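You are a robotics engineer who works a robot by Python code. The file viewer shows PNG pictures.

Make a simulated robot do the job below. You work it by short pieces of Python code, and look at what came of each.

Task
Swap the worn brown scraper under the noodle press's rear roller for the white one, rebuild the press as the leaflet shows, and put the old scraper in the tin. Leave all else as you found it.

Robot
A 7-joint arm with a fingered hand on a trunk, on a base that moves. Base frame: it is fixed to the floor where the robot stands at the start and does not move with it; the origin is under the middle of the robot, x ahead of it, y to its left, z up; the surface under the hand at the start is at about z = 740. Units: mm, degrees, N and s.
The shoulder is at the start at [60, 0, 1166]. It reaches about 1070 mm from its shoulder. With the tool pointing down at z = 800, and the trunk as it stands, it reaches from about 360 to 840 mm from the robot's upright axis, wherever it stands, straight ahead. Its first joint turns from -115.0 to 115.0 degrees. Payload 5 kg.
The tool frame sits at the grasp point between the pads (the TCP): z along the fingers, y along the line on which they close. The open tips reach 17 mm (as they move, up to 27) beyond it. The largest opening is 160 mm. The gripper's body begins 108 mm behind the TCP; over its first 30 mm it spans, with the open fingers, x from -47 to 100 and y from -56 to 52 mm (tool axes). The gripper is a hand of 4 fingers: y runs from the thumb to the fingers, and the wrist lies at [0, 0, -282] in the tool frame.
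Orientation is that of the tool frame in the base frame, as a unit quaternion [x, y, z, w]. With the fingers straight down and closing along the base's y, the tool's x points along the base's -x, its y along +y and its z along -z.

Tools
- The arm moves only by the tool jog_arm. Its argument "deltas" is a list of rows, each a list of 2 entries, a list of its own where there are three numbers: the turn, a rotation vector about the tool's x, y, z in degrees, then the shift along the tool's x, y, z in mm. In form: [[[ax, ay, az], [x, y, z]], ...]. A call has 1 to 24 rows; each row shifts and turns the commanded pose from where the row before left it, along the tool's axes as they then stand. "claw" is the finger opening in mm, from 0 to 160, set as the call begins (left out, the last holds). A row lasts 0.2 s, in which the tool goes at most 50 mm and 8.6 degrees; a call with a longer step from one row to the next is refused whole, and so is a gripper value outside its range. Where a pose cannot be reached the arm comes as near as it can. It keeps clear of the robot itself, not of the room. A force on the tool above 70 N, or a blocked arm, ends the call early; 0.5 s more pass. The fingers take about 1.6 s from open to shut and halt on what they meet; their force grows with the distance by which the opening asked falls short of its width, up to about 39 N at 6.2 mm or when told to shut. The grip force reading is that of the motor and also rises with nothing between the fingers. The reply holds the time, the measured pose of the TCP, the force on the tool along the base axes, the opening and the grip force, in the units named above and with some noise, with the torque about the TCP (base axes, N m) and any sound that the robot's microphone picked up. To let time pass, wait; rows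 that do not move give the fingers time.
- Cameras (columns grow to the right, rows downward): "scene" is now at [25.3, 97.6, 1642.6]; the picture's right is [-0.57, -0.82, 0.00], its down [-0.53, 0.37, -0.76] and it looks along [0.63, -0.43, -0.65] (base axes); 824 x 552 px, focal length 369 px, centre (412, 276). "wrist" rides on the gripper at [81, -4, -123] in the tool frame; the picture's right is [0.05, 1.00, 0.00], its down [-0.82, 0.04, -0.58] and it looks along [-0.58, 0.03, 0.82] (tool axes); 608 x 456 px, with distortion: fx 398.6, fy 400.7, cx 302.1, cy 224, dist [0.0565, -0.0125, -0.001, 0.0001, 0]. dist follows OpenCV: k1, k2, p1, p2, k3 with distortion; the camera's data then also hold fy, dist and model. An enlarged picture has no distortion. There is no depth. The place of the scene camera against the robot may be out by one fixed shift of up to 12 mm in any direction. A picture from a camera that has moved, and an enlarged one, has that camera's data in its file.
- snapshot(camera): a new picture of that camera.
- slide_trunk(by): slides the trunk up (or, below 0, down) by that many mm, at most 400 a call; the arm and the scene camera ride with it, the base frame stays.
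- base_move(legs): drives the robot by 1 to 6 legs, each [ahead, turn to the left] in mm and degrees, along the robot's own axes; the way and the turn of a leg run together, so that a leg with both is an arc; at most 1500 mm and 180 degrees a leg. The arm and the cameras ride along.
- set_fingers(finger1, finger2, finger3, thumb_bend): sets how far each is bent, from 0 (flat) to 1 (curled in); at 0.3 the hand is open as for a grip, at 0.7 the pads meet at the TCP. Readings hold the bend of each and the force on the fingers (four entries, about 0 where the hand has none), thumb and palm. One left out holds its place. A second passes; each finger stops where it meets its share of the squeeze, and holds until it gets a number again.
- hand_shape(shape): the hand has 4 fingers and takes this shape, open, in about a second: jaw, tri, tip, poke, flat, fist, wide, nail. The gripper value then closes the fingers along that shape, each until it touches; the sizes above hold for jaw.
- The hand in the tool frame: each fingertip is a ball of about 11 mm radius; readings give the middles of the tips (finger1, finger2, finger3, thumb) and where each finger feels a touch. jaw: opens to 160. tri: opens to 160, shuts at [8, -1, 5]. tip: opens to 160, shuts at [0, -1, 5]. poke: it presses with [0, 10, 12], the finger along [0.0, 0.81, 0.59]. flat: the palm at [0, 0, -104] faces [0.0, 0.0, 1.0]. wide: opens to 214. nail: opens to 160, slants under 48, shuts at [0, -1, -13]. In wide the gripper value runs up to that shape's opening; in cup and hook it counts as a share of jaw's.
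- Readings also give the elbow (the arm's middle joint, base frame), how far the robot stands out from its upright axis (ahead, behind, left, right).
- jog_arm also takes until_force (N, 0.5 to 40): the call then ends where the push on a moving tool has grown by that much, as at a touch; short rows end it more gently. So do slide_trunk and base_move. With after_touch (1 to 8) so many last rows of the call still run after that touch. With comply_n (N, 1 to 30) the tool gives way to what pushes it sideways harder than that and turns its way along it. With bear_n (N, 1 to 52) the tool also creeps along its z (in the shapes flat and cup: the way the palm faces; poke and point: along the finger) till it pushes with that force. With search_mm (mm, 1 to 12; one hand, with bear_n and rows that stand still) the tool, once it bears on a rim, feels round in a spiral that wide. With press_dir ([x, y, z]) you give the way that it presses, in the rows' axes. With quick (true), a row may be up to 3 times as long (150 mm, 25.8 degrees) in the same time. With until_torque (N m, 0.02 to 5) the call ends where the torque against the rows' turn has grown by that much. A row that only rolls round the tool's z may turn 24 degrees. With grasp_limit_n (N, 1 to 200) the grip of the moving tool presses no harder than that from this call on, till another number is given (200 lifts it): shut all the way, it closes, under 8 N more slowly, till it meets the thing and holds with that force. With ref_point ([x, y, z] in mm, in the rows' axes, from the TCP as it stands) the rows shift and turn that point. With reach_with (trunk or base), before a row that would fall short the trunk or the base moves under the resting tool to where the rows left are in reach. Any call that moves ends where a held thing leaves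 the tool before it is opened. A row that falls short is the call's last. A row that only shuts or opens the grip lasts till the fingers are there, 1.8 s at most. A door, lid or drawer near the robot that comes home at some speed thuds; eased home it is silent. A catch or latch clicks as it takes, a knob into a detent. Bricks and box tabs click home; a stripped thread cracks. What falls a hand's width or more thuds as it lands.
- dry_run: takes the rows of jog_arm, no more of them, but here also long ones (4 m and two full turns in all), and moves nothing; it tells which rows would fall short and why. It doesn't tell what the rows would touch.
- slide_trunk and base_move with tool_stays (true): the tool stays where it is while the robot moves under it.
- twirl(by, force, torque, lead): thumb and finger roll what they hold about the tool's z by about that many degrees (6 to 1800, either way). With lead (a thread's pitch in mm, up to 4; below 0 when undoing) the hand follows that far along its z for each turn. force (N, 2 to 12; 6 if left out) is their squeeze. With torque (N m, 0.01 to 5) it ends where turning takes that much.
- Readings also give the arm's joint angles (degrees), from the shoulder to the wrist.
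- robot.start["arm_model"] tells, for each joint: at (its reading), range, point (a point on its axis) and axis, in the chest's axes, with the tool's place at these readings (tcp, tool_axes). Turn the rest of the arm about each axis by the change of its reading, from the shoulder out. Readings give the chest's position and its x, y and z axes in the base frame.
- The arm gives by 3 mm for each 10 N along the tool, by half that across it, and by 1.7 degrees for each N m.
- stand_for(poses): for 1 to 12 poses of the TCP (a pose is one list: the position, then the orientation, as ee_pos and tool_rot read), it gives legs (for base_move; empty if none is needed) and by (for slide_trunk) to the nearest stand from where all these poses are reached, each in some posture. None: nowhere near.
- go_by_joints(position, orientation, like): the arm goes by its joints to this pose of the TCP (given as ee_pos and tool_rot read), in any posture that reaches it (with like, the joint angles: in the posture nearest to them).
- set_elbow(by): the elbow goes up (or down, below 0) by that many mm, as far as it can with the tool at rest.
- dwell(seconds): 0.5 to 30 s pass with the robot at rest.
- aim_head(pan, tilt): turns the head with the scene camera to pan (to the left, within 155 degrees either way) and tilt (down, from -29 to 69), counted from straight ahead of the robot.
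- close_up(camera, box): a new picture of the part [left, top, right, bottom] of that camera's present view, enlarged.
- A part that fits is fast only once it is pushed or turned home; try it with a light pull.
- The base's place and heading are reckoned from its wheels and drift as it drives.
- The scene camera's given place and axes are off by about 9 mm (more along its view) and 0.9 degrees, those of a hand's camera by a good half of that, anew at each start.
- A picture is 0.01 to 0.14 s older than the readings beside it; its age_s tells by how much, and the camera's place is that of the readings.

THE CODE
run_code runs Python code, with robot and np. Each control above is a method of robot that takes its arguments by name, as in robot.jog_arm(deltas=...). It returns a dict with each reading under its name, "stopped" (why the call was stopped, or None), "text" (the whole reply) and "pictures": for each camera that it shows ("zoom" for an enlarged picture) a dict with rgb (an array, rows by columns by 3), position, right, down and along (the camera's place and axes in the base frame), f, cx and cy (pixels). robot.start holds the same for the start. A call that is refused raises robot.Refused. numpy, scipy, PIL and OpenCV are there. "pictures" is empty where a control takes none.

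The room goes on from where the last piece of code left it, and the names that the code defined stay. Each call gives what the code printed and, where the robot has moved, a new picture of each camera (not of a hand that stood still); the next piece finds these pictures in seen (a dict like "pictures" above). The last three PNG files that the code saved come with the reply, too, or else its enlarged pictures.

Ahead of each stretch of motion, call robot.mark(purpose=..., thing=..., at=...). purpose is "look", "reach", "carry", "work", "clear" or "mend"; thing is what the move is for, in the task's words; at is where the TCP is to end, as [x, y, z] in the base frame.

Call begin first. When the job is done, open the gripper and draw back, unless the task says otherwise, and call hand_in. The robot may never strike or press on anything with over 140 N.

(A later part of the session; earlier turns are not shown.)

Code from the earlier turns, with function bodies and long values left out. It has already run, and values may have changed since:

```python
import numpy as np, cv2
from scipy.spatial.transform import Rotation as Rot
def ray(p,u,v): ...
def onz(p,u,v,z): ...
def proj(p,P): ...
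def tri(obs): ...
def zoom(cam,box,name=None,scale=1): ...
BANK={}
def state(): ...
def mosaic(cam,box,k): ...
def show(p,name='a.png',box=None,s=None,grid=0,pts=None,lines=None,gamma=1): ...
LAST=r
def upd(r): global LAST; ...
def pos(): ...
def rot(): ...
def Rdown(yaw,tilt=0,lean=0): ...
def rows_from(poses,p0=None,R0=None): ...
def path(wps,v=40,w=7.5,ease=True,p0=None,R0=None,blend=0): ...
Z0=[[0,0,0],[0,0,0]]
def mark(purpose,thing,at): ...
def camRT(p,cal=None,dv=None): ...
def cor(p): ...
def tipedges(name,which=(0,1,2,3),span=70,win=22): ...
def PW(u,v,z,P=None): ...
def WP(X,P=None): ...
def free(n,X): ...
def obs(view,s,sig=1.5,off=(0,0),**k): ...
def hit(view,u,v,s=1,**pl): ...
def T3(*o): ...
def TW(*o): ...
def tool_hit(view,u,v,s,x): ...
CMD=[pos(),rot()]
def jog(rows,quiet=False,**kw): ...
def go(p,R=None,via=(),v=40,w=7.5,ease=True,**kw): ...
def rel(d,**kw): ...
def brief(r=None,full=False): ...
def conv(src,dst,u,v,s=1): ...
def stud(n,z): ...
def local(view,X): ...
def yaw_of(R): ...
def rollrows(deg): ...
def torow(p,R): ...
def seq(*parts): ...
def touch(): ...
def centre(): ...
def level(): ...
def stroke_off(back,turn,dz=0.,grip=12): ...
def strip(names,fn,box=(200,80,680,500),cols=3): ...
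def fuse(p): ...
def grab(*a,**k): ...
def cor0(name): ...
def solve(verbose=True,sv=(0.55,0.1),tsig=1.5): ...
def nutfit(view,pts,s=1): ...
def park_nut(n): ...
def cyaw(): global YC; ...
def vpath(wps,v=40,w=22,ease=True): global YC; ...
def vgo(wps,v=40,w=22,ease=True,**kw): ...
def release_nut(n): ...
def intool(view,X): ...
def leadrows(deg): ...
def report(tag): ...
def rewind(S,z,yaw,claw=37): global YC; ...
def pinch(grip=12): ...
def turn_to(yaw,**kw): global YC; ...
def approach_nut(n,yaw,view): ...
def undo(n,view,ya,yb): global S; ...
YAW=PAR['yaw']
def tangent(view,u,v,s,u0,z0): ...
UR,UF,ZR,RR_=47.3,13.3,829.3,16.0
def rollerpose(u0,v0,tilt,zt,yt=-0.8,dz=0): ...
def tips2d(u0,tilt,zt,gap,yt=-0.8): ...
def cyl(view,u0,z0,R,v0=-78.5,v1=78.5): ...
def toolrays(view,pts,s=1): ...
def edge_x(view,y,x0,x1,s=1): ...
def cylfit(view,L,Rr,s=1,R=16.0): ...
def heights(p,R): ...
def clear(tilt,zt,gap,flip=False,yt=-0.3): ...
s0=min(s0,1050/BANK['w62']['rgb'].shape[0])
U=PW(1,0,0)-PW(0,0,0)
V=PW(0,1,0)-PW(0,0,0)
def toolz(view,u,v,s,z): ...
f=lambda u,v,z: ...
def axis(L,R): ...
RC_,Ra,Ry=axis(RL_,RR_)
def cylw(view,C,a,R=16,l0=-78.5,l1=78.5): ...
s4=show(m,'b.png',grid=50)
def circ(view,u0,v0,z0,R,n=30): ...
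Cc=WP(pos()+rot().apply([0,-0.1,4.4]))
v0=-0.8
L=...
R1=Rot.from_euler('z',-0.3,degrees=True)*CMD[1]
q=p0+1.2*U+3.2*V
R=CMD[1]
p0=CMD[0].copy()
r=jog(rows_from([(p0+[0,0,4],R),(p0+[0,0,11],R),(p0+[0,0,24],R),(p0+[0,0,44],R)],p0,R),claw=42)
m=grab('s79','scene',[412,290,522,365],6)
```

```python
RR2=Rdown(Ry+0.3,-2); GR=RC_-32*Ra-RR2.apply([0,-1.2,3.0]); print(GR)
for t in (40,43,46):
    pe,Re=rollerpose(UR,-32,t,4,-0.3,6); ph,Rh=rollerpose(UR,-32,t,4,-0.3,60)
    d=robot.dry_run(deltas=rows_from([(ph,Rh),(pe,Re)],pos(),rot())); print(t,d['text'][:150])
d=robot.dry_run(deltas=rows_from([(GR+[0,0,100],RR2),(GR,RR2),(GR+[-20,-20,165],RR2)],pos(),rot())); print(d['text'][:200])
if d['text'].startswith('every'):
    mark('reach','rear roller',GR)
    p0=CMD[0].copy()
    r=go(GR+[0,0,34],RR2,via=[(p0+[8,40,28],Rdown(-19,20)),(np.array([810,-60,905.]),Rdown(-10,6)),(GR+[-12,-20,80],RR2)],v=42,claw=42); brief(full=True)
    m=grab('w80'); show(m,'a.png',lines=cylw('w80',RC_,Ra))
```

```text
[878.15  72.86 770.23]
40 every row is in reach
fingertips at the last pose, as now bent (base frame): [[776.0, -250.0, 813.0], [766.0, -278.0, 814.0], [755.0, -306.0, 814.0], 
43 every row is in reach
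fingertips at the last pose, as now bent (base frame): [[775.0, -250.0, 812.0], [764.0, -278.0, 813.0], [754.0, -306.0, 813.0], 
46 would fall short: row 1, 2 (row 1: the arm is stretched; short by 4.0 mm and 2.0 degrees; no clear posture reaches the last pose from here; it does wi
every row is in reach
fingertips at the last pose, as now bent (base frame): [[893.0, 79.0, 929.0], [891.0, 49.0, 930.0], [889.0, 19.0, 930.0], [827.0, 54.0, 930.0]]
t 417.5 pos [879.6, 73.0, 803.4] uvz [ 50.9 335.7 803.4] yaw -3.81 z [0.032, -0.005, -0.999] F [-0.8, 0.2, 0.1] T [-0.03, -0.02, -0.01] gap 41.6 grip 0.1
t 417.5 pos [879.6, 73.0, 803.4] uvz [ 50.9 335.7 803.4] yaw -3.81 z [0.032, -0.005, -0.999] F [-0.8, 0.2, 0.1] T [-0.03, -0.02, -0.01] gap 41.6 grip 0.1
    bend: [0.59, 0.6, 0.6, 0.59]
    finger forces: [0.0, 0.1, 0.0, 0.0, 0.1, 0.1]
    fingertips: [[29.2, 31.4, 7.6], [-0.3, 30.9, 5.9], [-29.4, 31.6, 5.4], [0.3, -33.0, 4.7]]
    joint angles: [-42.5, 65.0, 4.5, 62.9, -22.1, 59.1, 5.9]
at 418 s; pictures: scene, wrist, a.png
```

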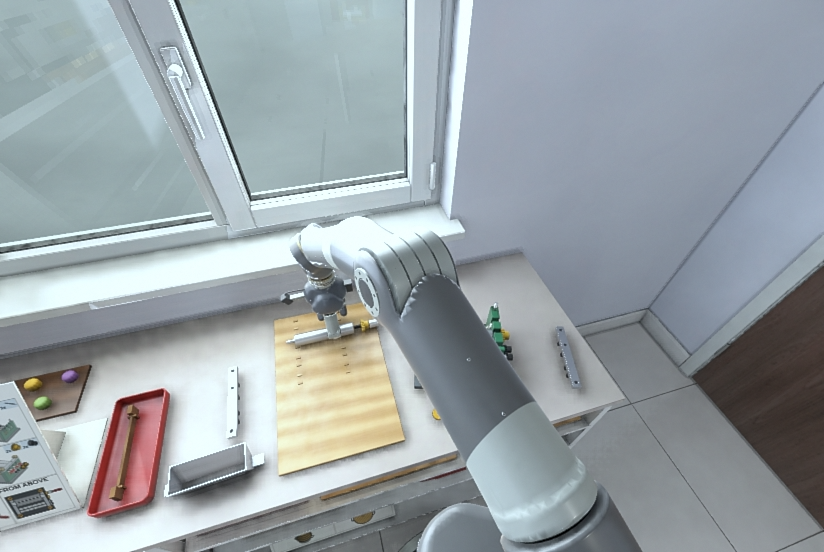

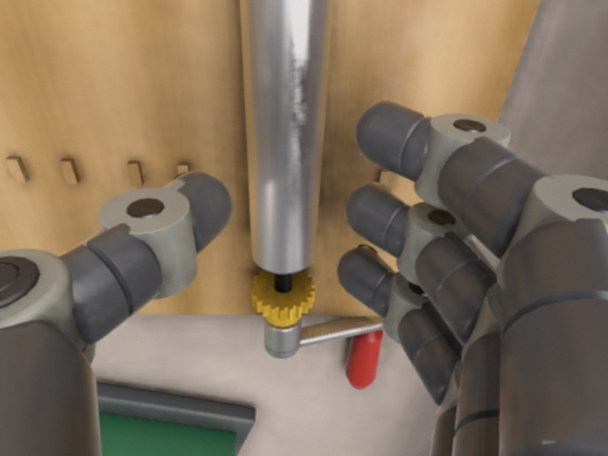

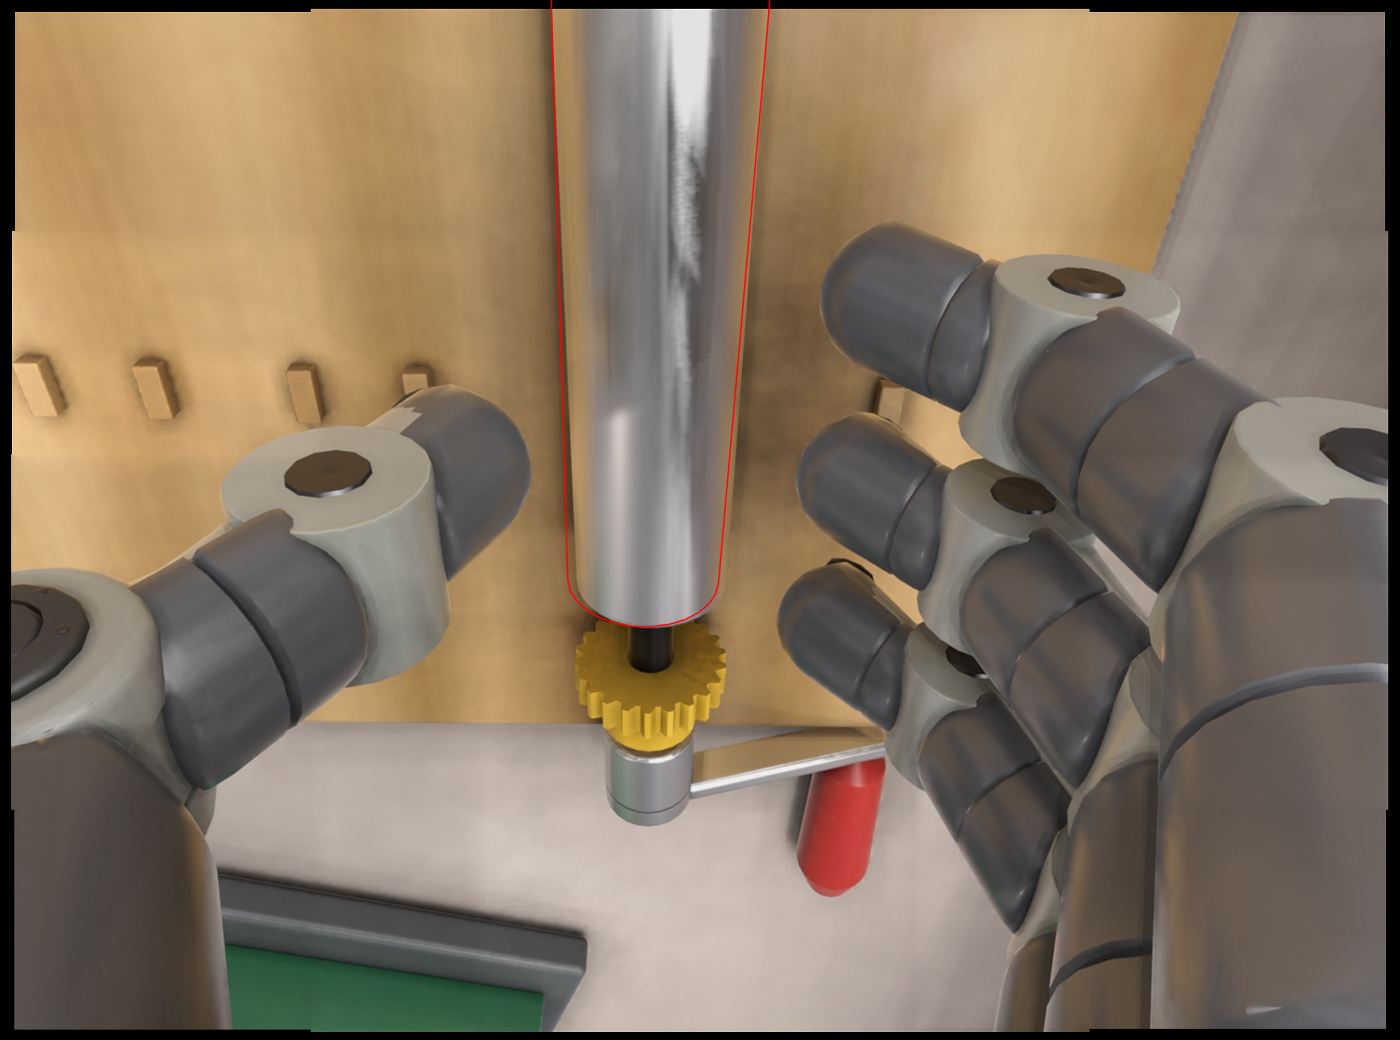

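```python
R=Rdown(Ry+0.8,-2); G=GR.copy()
p0=CMD[0].copy()
r=jog(path([(G+[0,0,14],R)],v=20,ease=False,p0=p0,R0=CMD[1]),quiet=True,claw=40)
r=go(G+[0,0,-0.5],R,v=5,until_force=4,ease=False); print(r['finger forces'])
r=jog([Z0]*4,claw=0,grasp_limit_n=24); brief(full=True)
m=grab('w81'); show(m,'a.png')
tz=np.array(LAST['touch'])[:,2]
if tz[:3].mean()<6.6 and LAST['finger_gap']>25:
    mark('carry','rear roller',rollerpose(UR,-32,42,4,-0.3,7)[0])
    r=rel([0,0,24],v=8,ease=False); brief(full=True)
    m=grab('w82'); show(m,'b.png')
```

```text
t 419.2 pos [877.7, 71.7, 769.7] uvz [ 49.5 333.8 769.7] yaw -3.24 z [0.034, -0.007, -0.999] F [1.2, -0.3, -0.3] T [-0.01, 0.0, 0.01] gap 40.0 grip 0.1
[0.1, 0.0, 0.0, 0.1, 0.1, 0.0]
t 421.3 pos [877.7, 71.7, 769.3] uvz [ 49.5 333.8 769.3] yaw -3.32 z [0.031, -0.004, -1.0] F [1.1, -1.1, -0.3] T [0.03, 0.0, -0.01] gap 27.3 grip 23.9
    mean force: [1.0, 0.08, 0.21]
    touch: [[30.0, 16.7, 5.3], [0.6, 15.5, 4.7], [-29.4, 16.5, 5.3], [-0.1, -15.8, 4.0]]
t 421.3 pos [877.7, 71.7, 769.3] uvz [ 49.5 333.8 769.3] yaw -3.32 z [0.031, -0.004, -1.0] F [1.1, -1.1, -0.3] T [0.03, 0.0, -0.01] gap 27.3 grip 23.9
    mean force: [1.0, 0.08, 0.21]
    bend: [0.64, 0.64, 0.63, 0.63]
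    finger forces: [8.3, 7.5, 7.5, 0.1, 21.6, 0.0]
    fingertips: [[29.7, 24.2, 6.2], [0.1, 24.2, 5.6], [-29.3, 24.1, 6.1], [0.5, -25.0, 2.8]]
    touch: [[30.0, 16.7, 5.3], [0.6, 15.5, 4.7], [-29.4, 16.5, 5.3], [-0.1, -15.8, 4.0]]
    joint angles: [-42.5, 68.1, 4.6, 62.2, -21.6, 56.2, 6.6]
t 422.3 pos [877.1, 72.4, 795.5] uvz [ 48.7 334.3 795.5] yaw -3.32 z [0.03, -0.005, -1.0] F [1.6, 0.0, -4.8] T [0.01, 0.02, 0.02] gap 27.0 grip 23.6
    touch: [[29.9, 14.2, 5.7], [-0.1, 16.3, 4.8], [-30.1, 15.3, 5.6], [0.5, -16.3, 3.0]]
t 422.3 pos [877.1, 72.4, 795.5] uvz [ 48.7 334.3 795.5] yaw -3.32 z [0.03, -0.005, -1.0] F [1.6, 0.0, -4.8] T [0.01, 0.02, 0.02] gap 27.0 grip 23.6
    bend: [0.64, 0.64, 0.64, 0.63]
    finger forces: [7.9, 7.3, 7.2, 0.0, 22.0, 0.1]
    fingertips: [[30.1, 22.7, 5.5], [0.1, 24.2, 5.6], [-29.3, 24.1, 6.1], [0.3, -24.9, 3.8]]
    touch: [[29.9, 14.2, 5.7], [-0.1, 16.3, 4.8], [-30.1, 15.3, 5.6], [0.5, -16.3, 3.0]]
    joint angles: [-42.4, 65.3, 4.6, 63.8, -21.8, 57.8, 5.9]
at 422 s; pictures: scene, wrist, a.png, b.png
```

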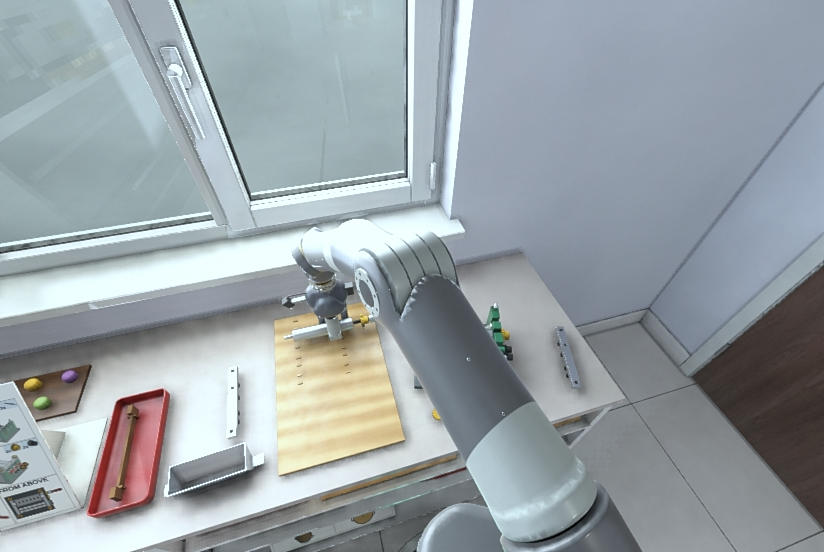

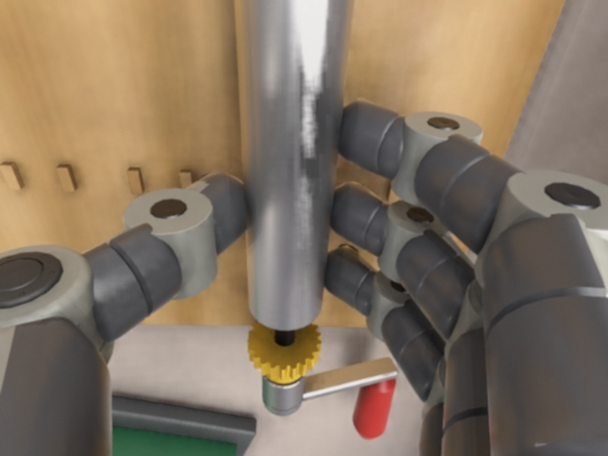

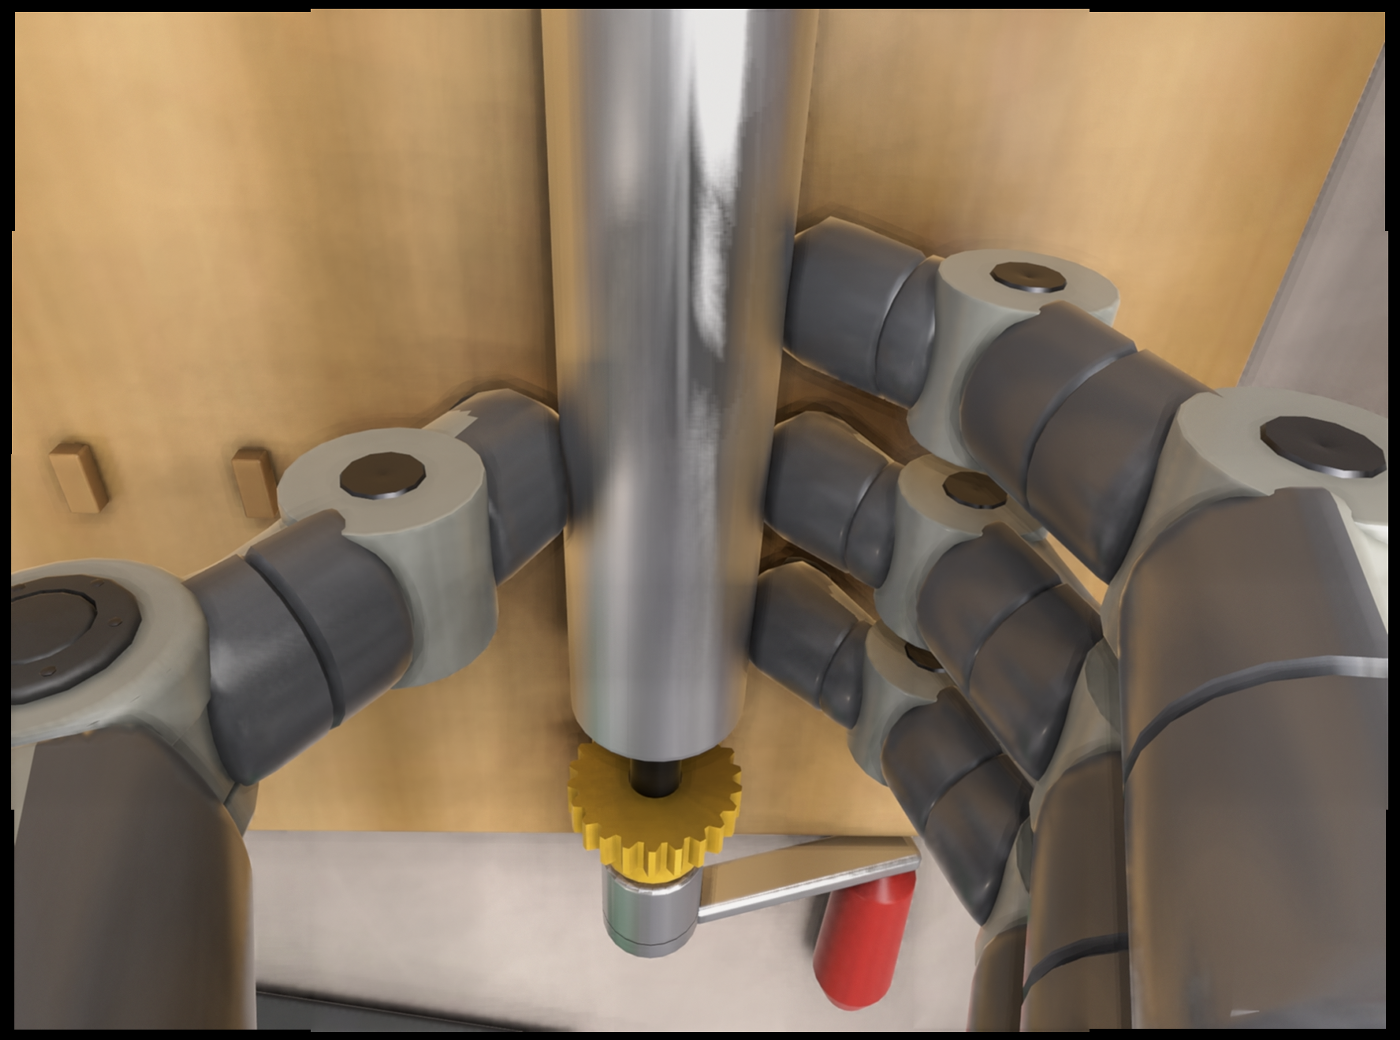

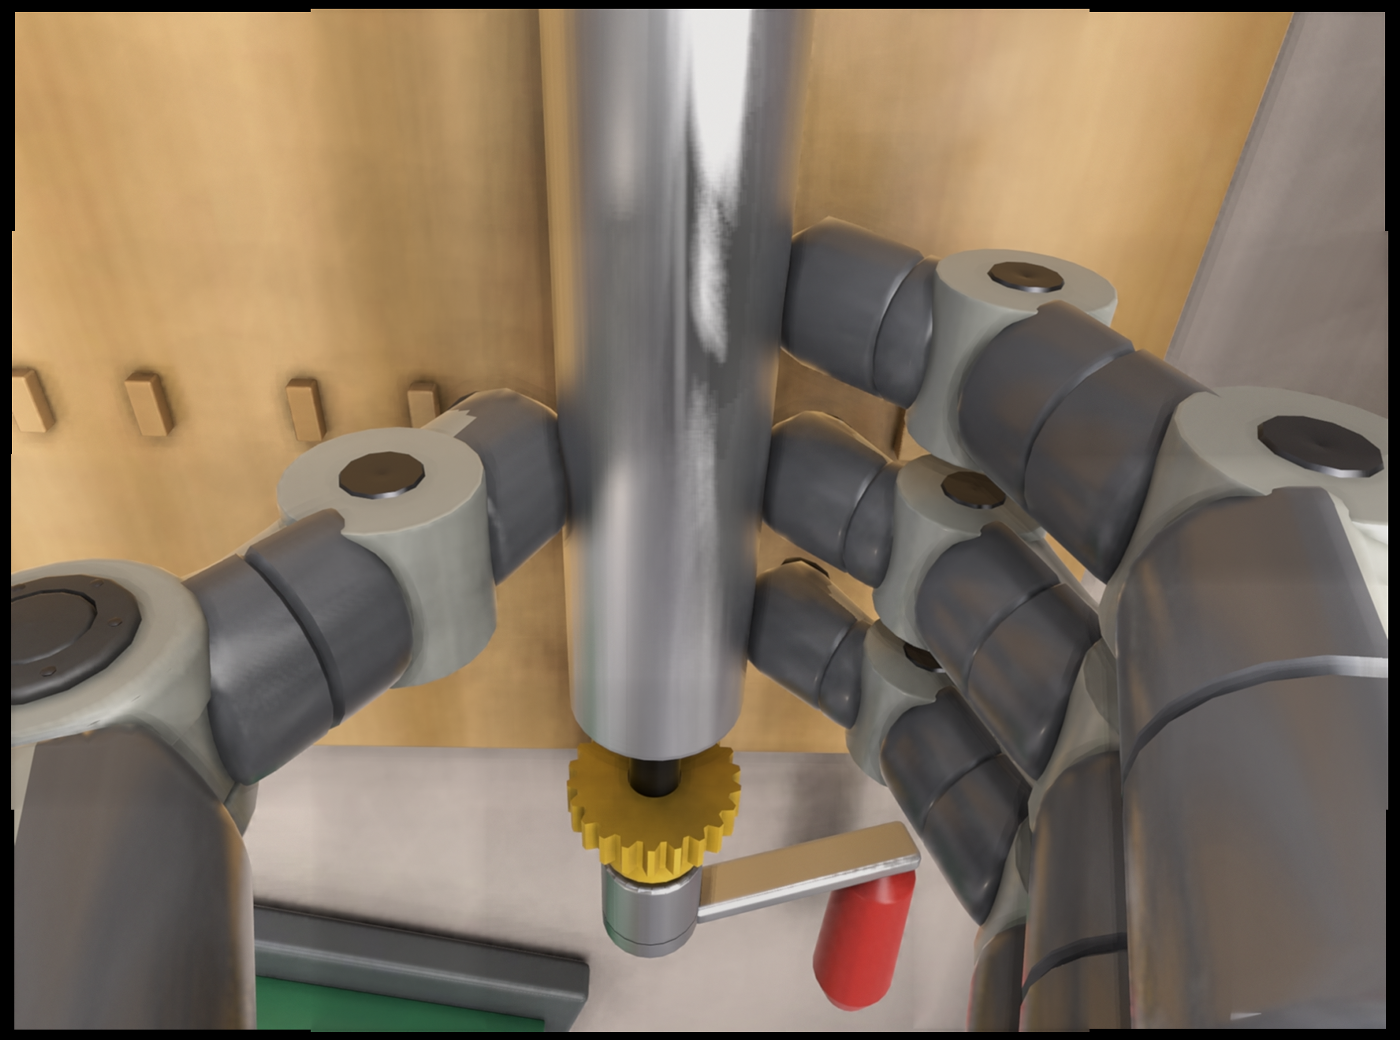

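```python
print(cylfit('w82',[(540,20),(552,300),(566,600),(571,700)],[(813,20),(797,220),(748,660),(742,715)],s0))
ZT=2.8
pR,RRt=rollerpose(UR,-30.5,42,ZT,-0.3,45)
p0=CMD[0].copy()
wps=[(p0+[-3,-2,65],Rdown(-4,-2)),(PW(45,300,925),Rdown(-9,0)),(PW(45,150,935),Rdown(-17,6)),(PW(47,20,930),Rdown(YAW,18)),(PW(48,-24,906),Rdown(YAW,35)),(pR,RRt)]
d=robot.dry_run(deltas=rows_from(wps,CMD[0],CMD[1])); print(d['text'][:200])
if d['text'].startswith('every'):
    r=jog(path(wps,v=30,w=4.5,p0=CMD[0],R0=CMD[1])); brief(full=True)
    m=grab('w83'); show(m,'a.png')
    m=grab('s83','scene',[412,280,562,380],6); s5=show(m,'b.png',grid=50); print(s5)
```

```text
(array([0.1, 3.7]), array([-0.5 , -0.14]), np.float64(0.34))
every row is in reach
fingertips at the last pose, as now bent (base frame): [[769.0, -245.0, 854.0], [759.0, -274.0, 853.0], [749.0, -302.0, 853.0], [727.0, -261.0, 887.0]]
t 426.8 pos [746.9, -270.7, 874.7] uvz [ 49.7 -32.7 874.7] yaw -20.85 z [-0.625, 0.243, -0.742] F [0.3, -0.6, -6.1] T [0.02, 0.02, 0.02] gap 27.2 grip 23.5
    touch: [[29.3, 15.3, 5.6], [-0.2, 15.7, 4.4], [-29.1, 16.5, 5.2], [-0.7, -16.6, 4.1]]
t 426.8 pos [746.9, -270.7, 874.7] uvz [ 49.7 -32.7 874.7] yaw -20.85 z [-0.625, 0.243, -0.742] F [0.3, -0.6, -6.1] T [0.02, 0.02, 0.02] gap 27.2 grip 23.5
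    bend: [0.64, 0.64, 0.63, 0.63]
    finger forces: [8.2, 7.8, 7.9, 0.1, 20.0, 0.0]
    fingertips: [[30.3, 23.3, 6.6], [0.1, 24.2, 5.6], [-29.3, 24.1, 6.1], [0.3, -24.9, 3.8]]
    touch: [[29.3, 15.3, 5.6], [-0.2, 15.7, 4.4], [-29.1, 16.5, 5.2], [-0.7, -16.6, 4.1]]
    joint angles: [-13.6, 80.4, -4.3, 31.3, -50.1, 143.0, -54.4]
1.5555555555555556
at 427 s; pictures: scene, wrist, a.png, b.png
```

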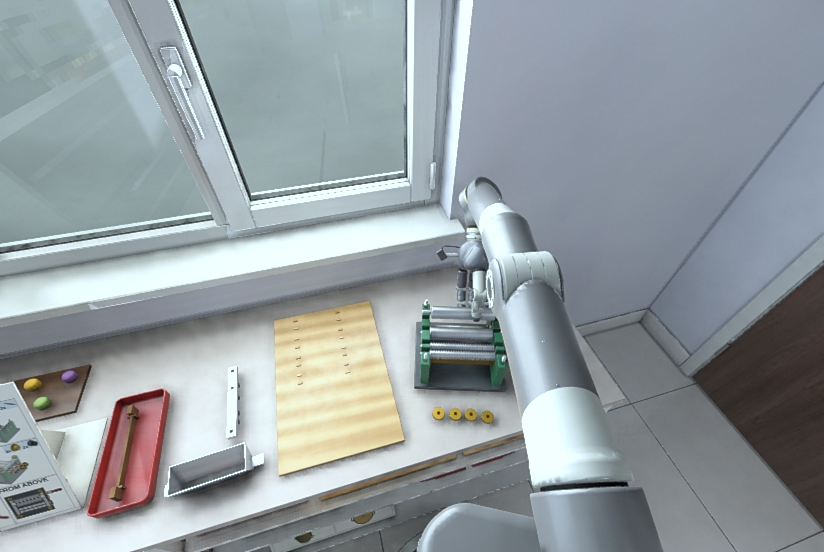

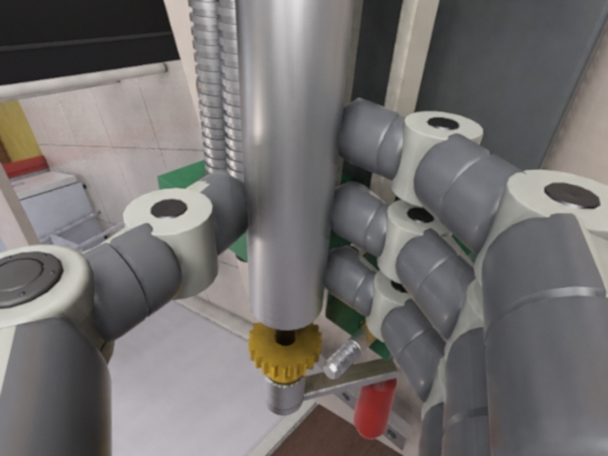

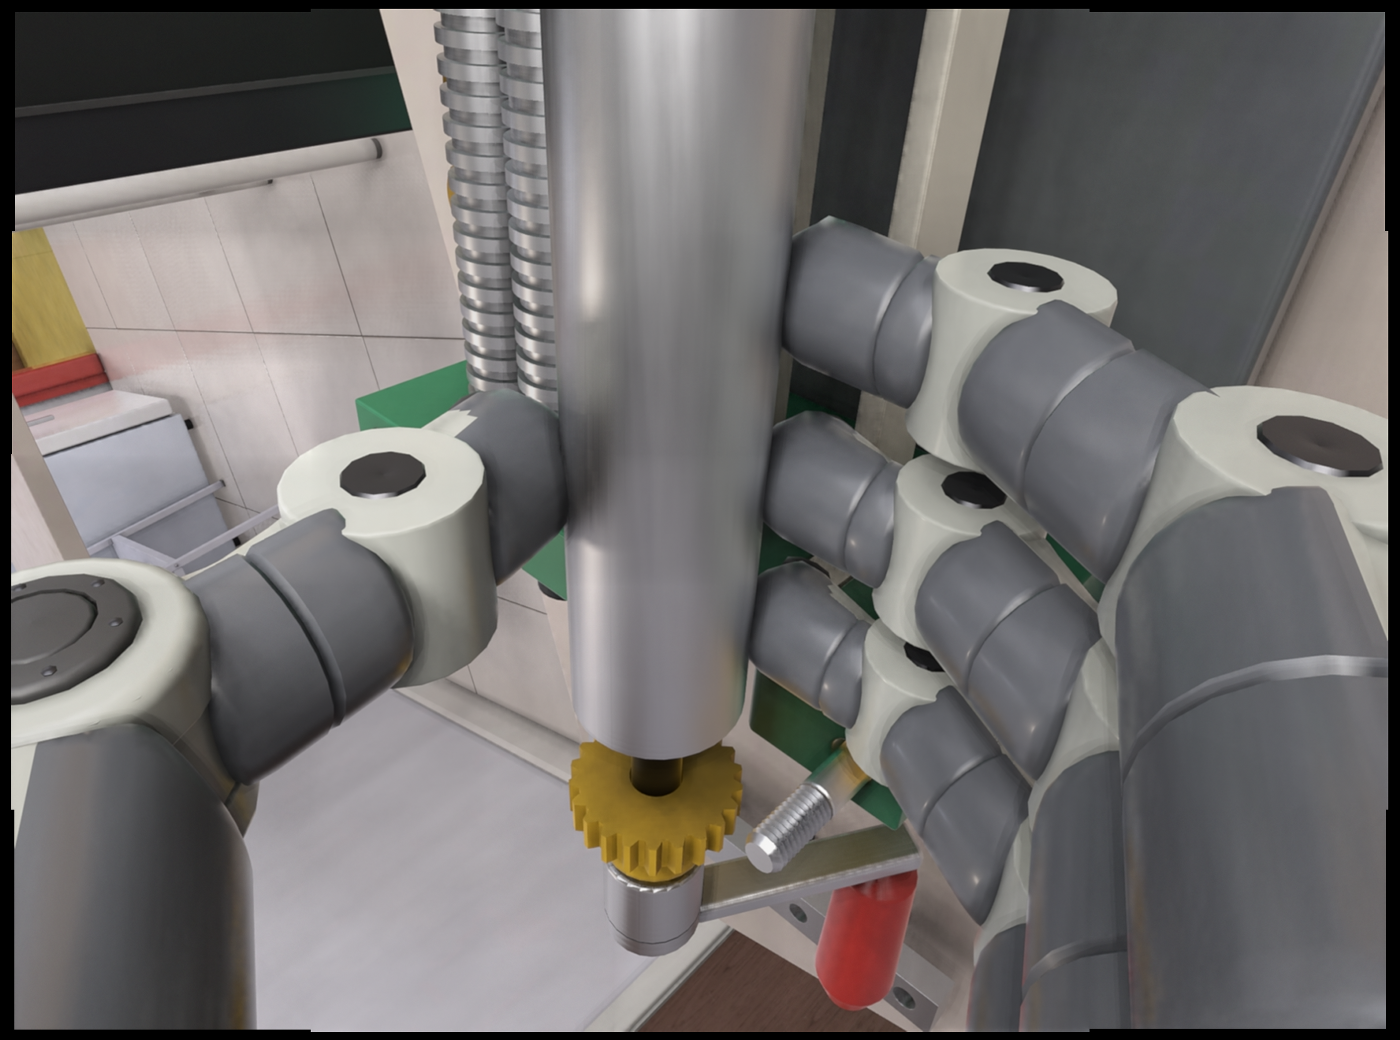

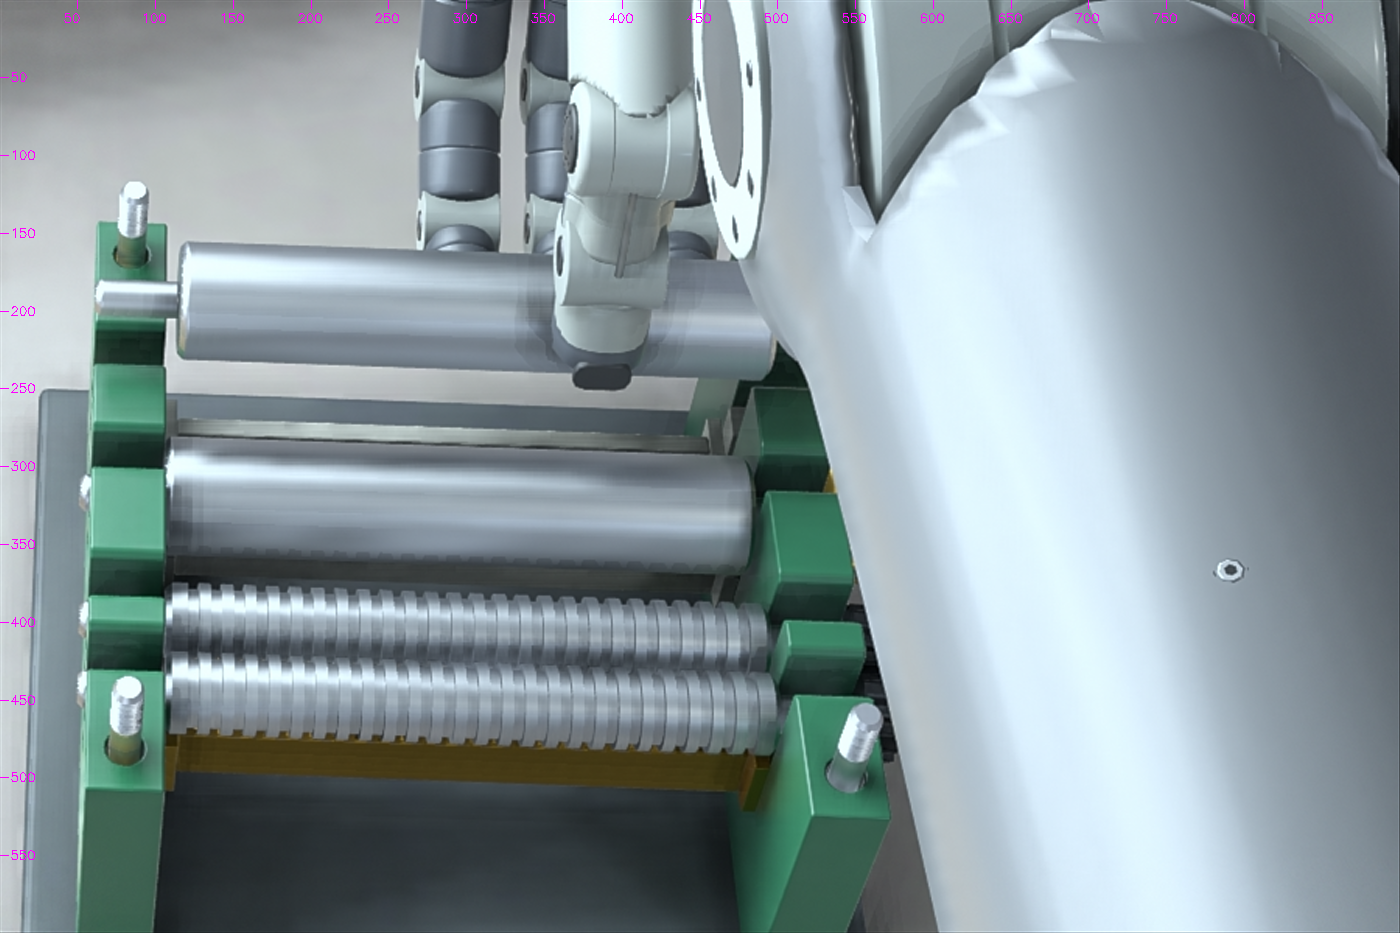

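```python
Cc=WP(pos()+rot().apply([0,0.1,3.3])); print(Cc)
m=grab('s84','scene',[412,290,522,365],6)
v0=-0.7
L=cyl('s84',Cc[0],Cc[2],16)+[circ('s84',Cc[0],v0+77.8,Cc[2],16),circ('s84',Cc[0],v0+79.3,Cc[2],14.5),circ('s84',Cc[0],v0-77.8,Cc[2],16)]
L+=[proj(cor('s84'),[PW(u,v,851) for u in (-90,90)]) for v in (80.2,100,-80.2,-100)]
L+=[proj(cor('s84'),[PW(u,v,851) for v in (80,100)]) for u in (UR-7.5,UR+7.5)]+[proj(cor('s84'),[PW(u,v,851) for v in (-80,-100)]) for u in (UR-7.5,UR+7.5)]
show(BANK['s84'],'a.png',lines=L,box=(0,20,560,330))
L=cyl('w83',Cc[0],Cc[2],16)+[circ('w83',Cc[0],v0-77.8,Cc[2],16),circ('w83',Cc[0],v0-101.5,Cc[2],17.3)]
L+=[proj(cor('w83'),[PW(u,v,851) for u,v in [(a,-80.2),(b,-80.2),(b,-100),(a,-100),(a,-80.2)]]) for a,b in [(UR+7.5,90)]]
L+=[proj(cor('w83'),[PW(78.1+2.8*np.cos(t),-90.1+2.8*np.sin(t),879) for t in np.linspace(0,6.3,20)])]
show(BANK['w83'],'b.png',lines=L,box=(600,700,1300,1250))
```

```text
[ 47.61 -32.7  872.18]
at 427 s; pictures: a.png, b.png
```

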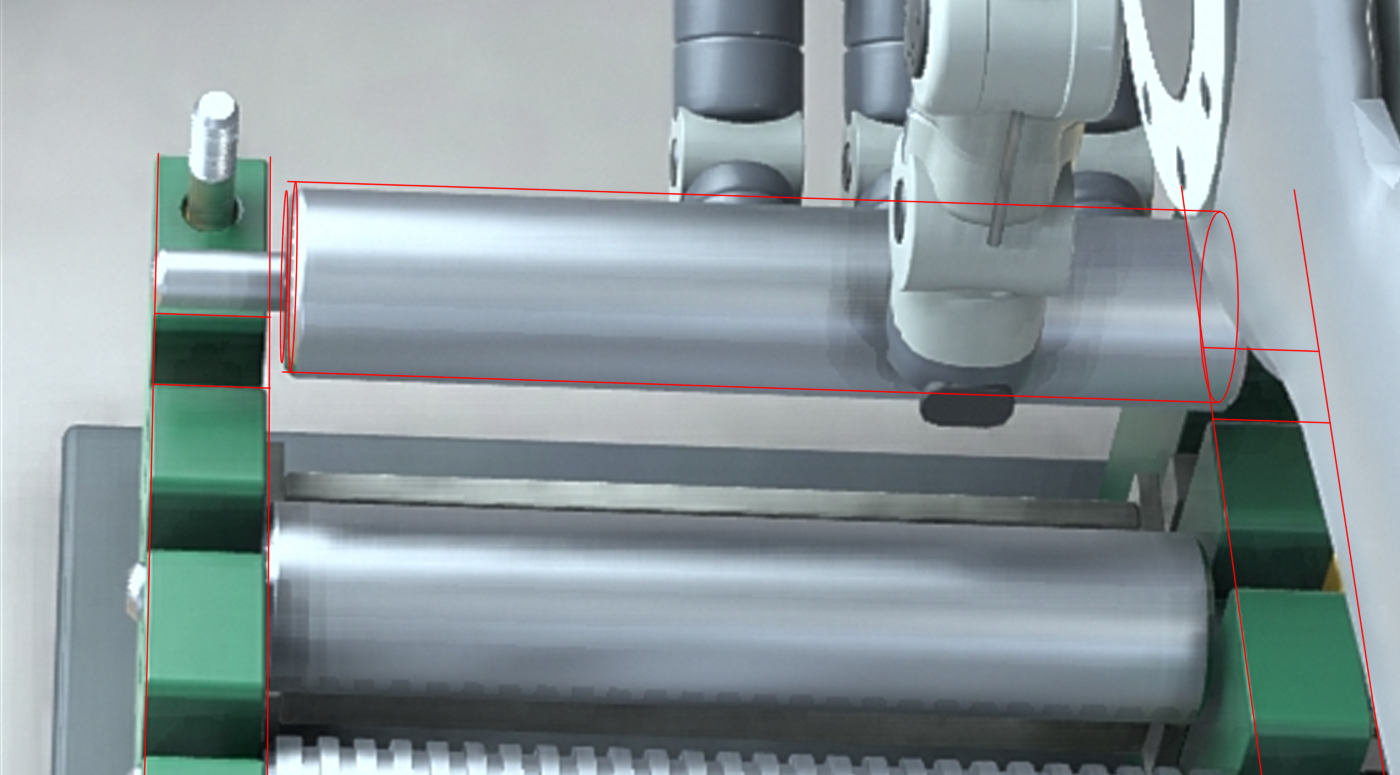

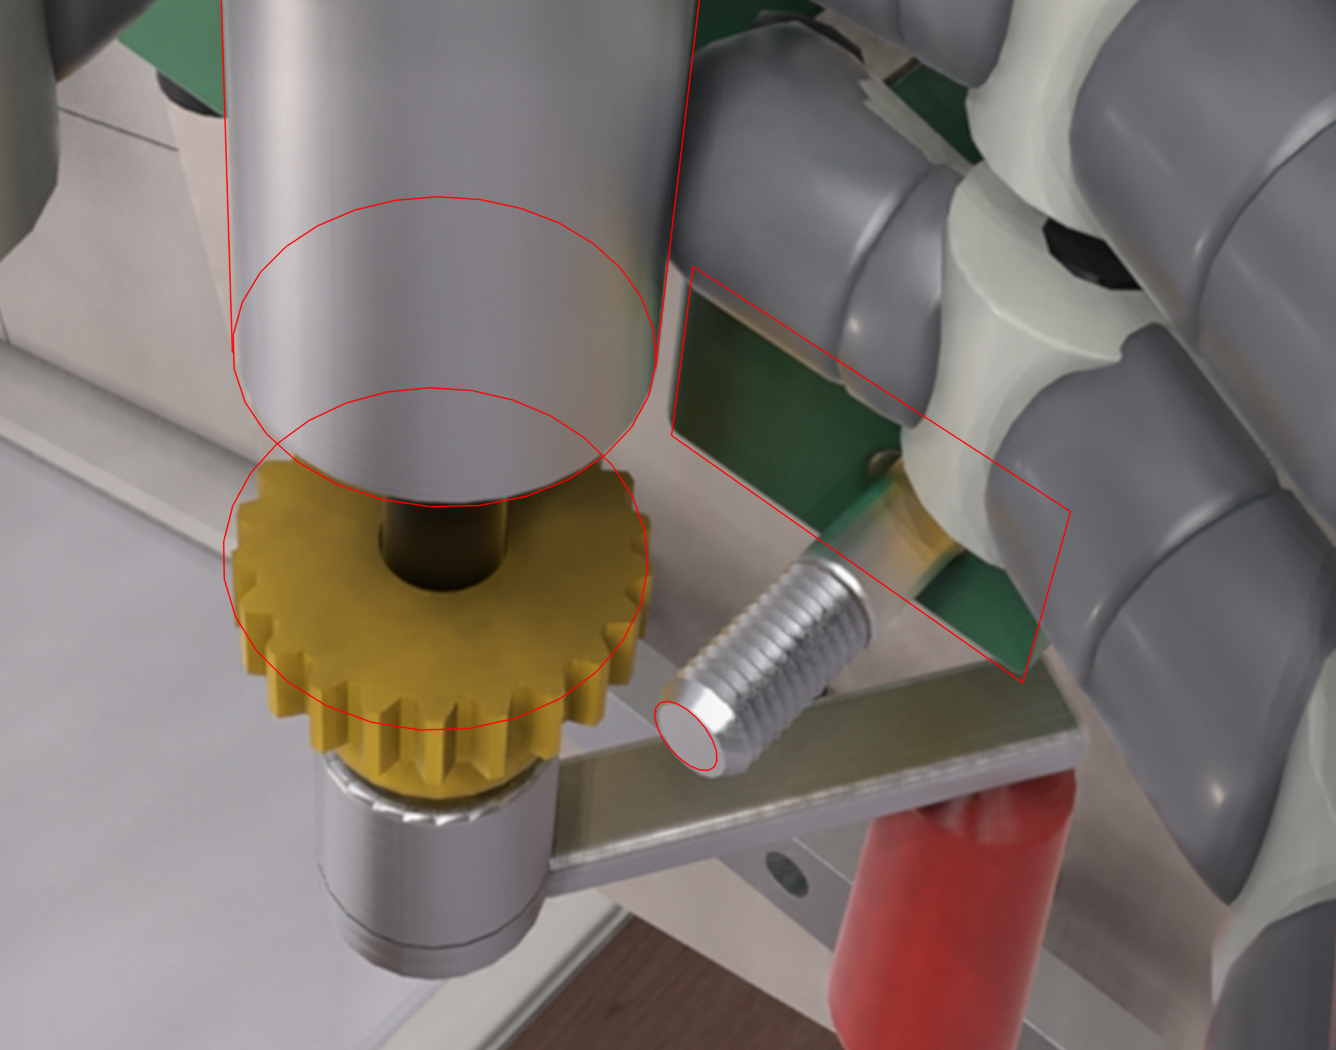

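```python
p0=CMD[0].copy(); print(WP(p0)); R1=CMD[1]
q=pos()*0.5+p0*0.5+1.2*V-0.2*U; q[2]=p0[2]
r=jog(path([(q+[0,0,-3],R1)],v=7,ease=False,p0=p0,R0=CMD[1])+path([(np.r_[q[:2],833],R1)],v=4.2,ease=False,p0=q+[0,0,-3],R0=R1),until_force=4); brief(full=True)
print('roller centre',WP(pos()+rot().apply([0,0.1,3.5])))
m=grab('w85'); show(m,'a.png')
m=grab('s85','scene',[412,290,522,365],6); show(m,'b.png',lines=cyl('s85',UR,ZR,16))
```

```text
[ 49.67 -32.27 875.  ]
t 429.5 pos [747.3, -268.3, 839.5] uvz [ 49.3 -30.3 839.5] yaw -21.13 z [-0.625, 0.246, -0.741] F [0.7, 0.2, -5.8] T [0.03, 0.03, -0.1] gap 26.6 grip 24.0
    touch: [[29.3, 16.0, 5.6], [0.4, 15.8, 5.0], [-29.8, 15.9, 5.0], [-0.2, -15.6, 4.2]]
    stopped in row 11: the force on the tool changed by as much as was asked; the commanded pose now lies on the row's line, as far along as the tool got
t 429.5 pos [747.3, -268.3, 839.5] uvz [ 49.3 -30.3 839.5] yaw -21.13 z [-0.625, 0.246, -0.741] F [0.7, 0.2, -5.8] T [0.03, 0.03, -0.1] gap 26.6 grip 24.0
    bend: [0.64, 0.63, 0.63, 0.63]
    finger forces: [8.5, 8.0, 7.8, 0.1, 20.6, 0.0]
    fingertips: [[30.3, 23.3, 6.6], [0.1, 24.2, 5.6], [-29.3, 24.1, 6.1], [0.3, -24.9, 3.8]]
    touch: [[29.3, 16.0, 5.6], [0.4, 15.8, 5.0], [-29.8, 15.9, 5.0], [-0.2, -15.6, 4.2]]
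    joint angles: [-13.6, 85.1, -4.2, 27.0, -49.3, 142.1, -53.3]
    stopped in row 11: the force on the tool changed by as much as was asked; the commanded pose now lies on the row's line, as far along as the tool got
roller centre [ 46.98 -30.31 836.84]
at 430 s; pictures: scene, wrist, a.png, b.png
```

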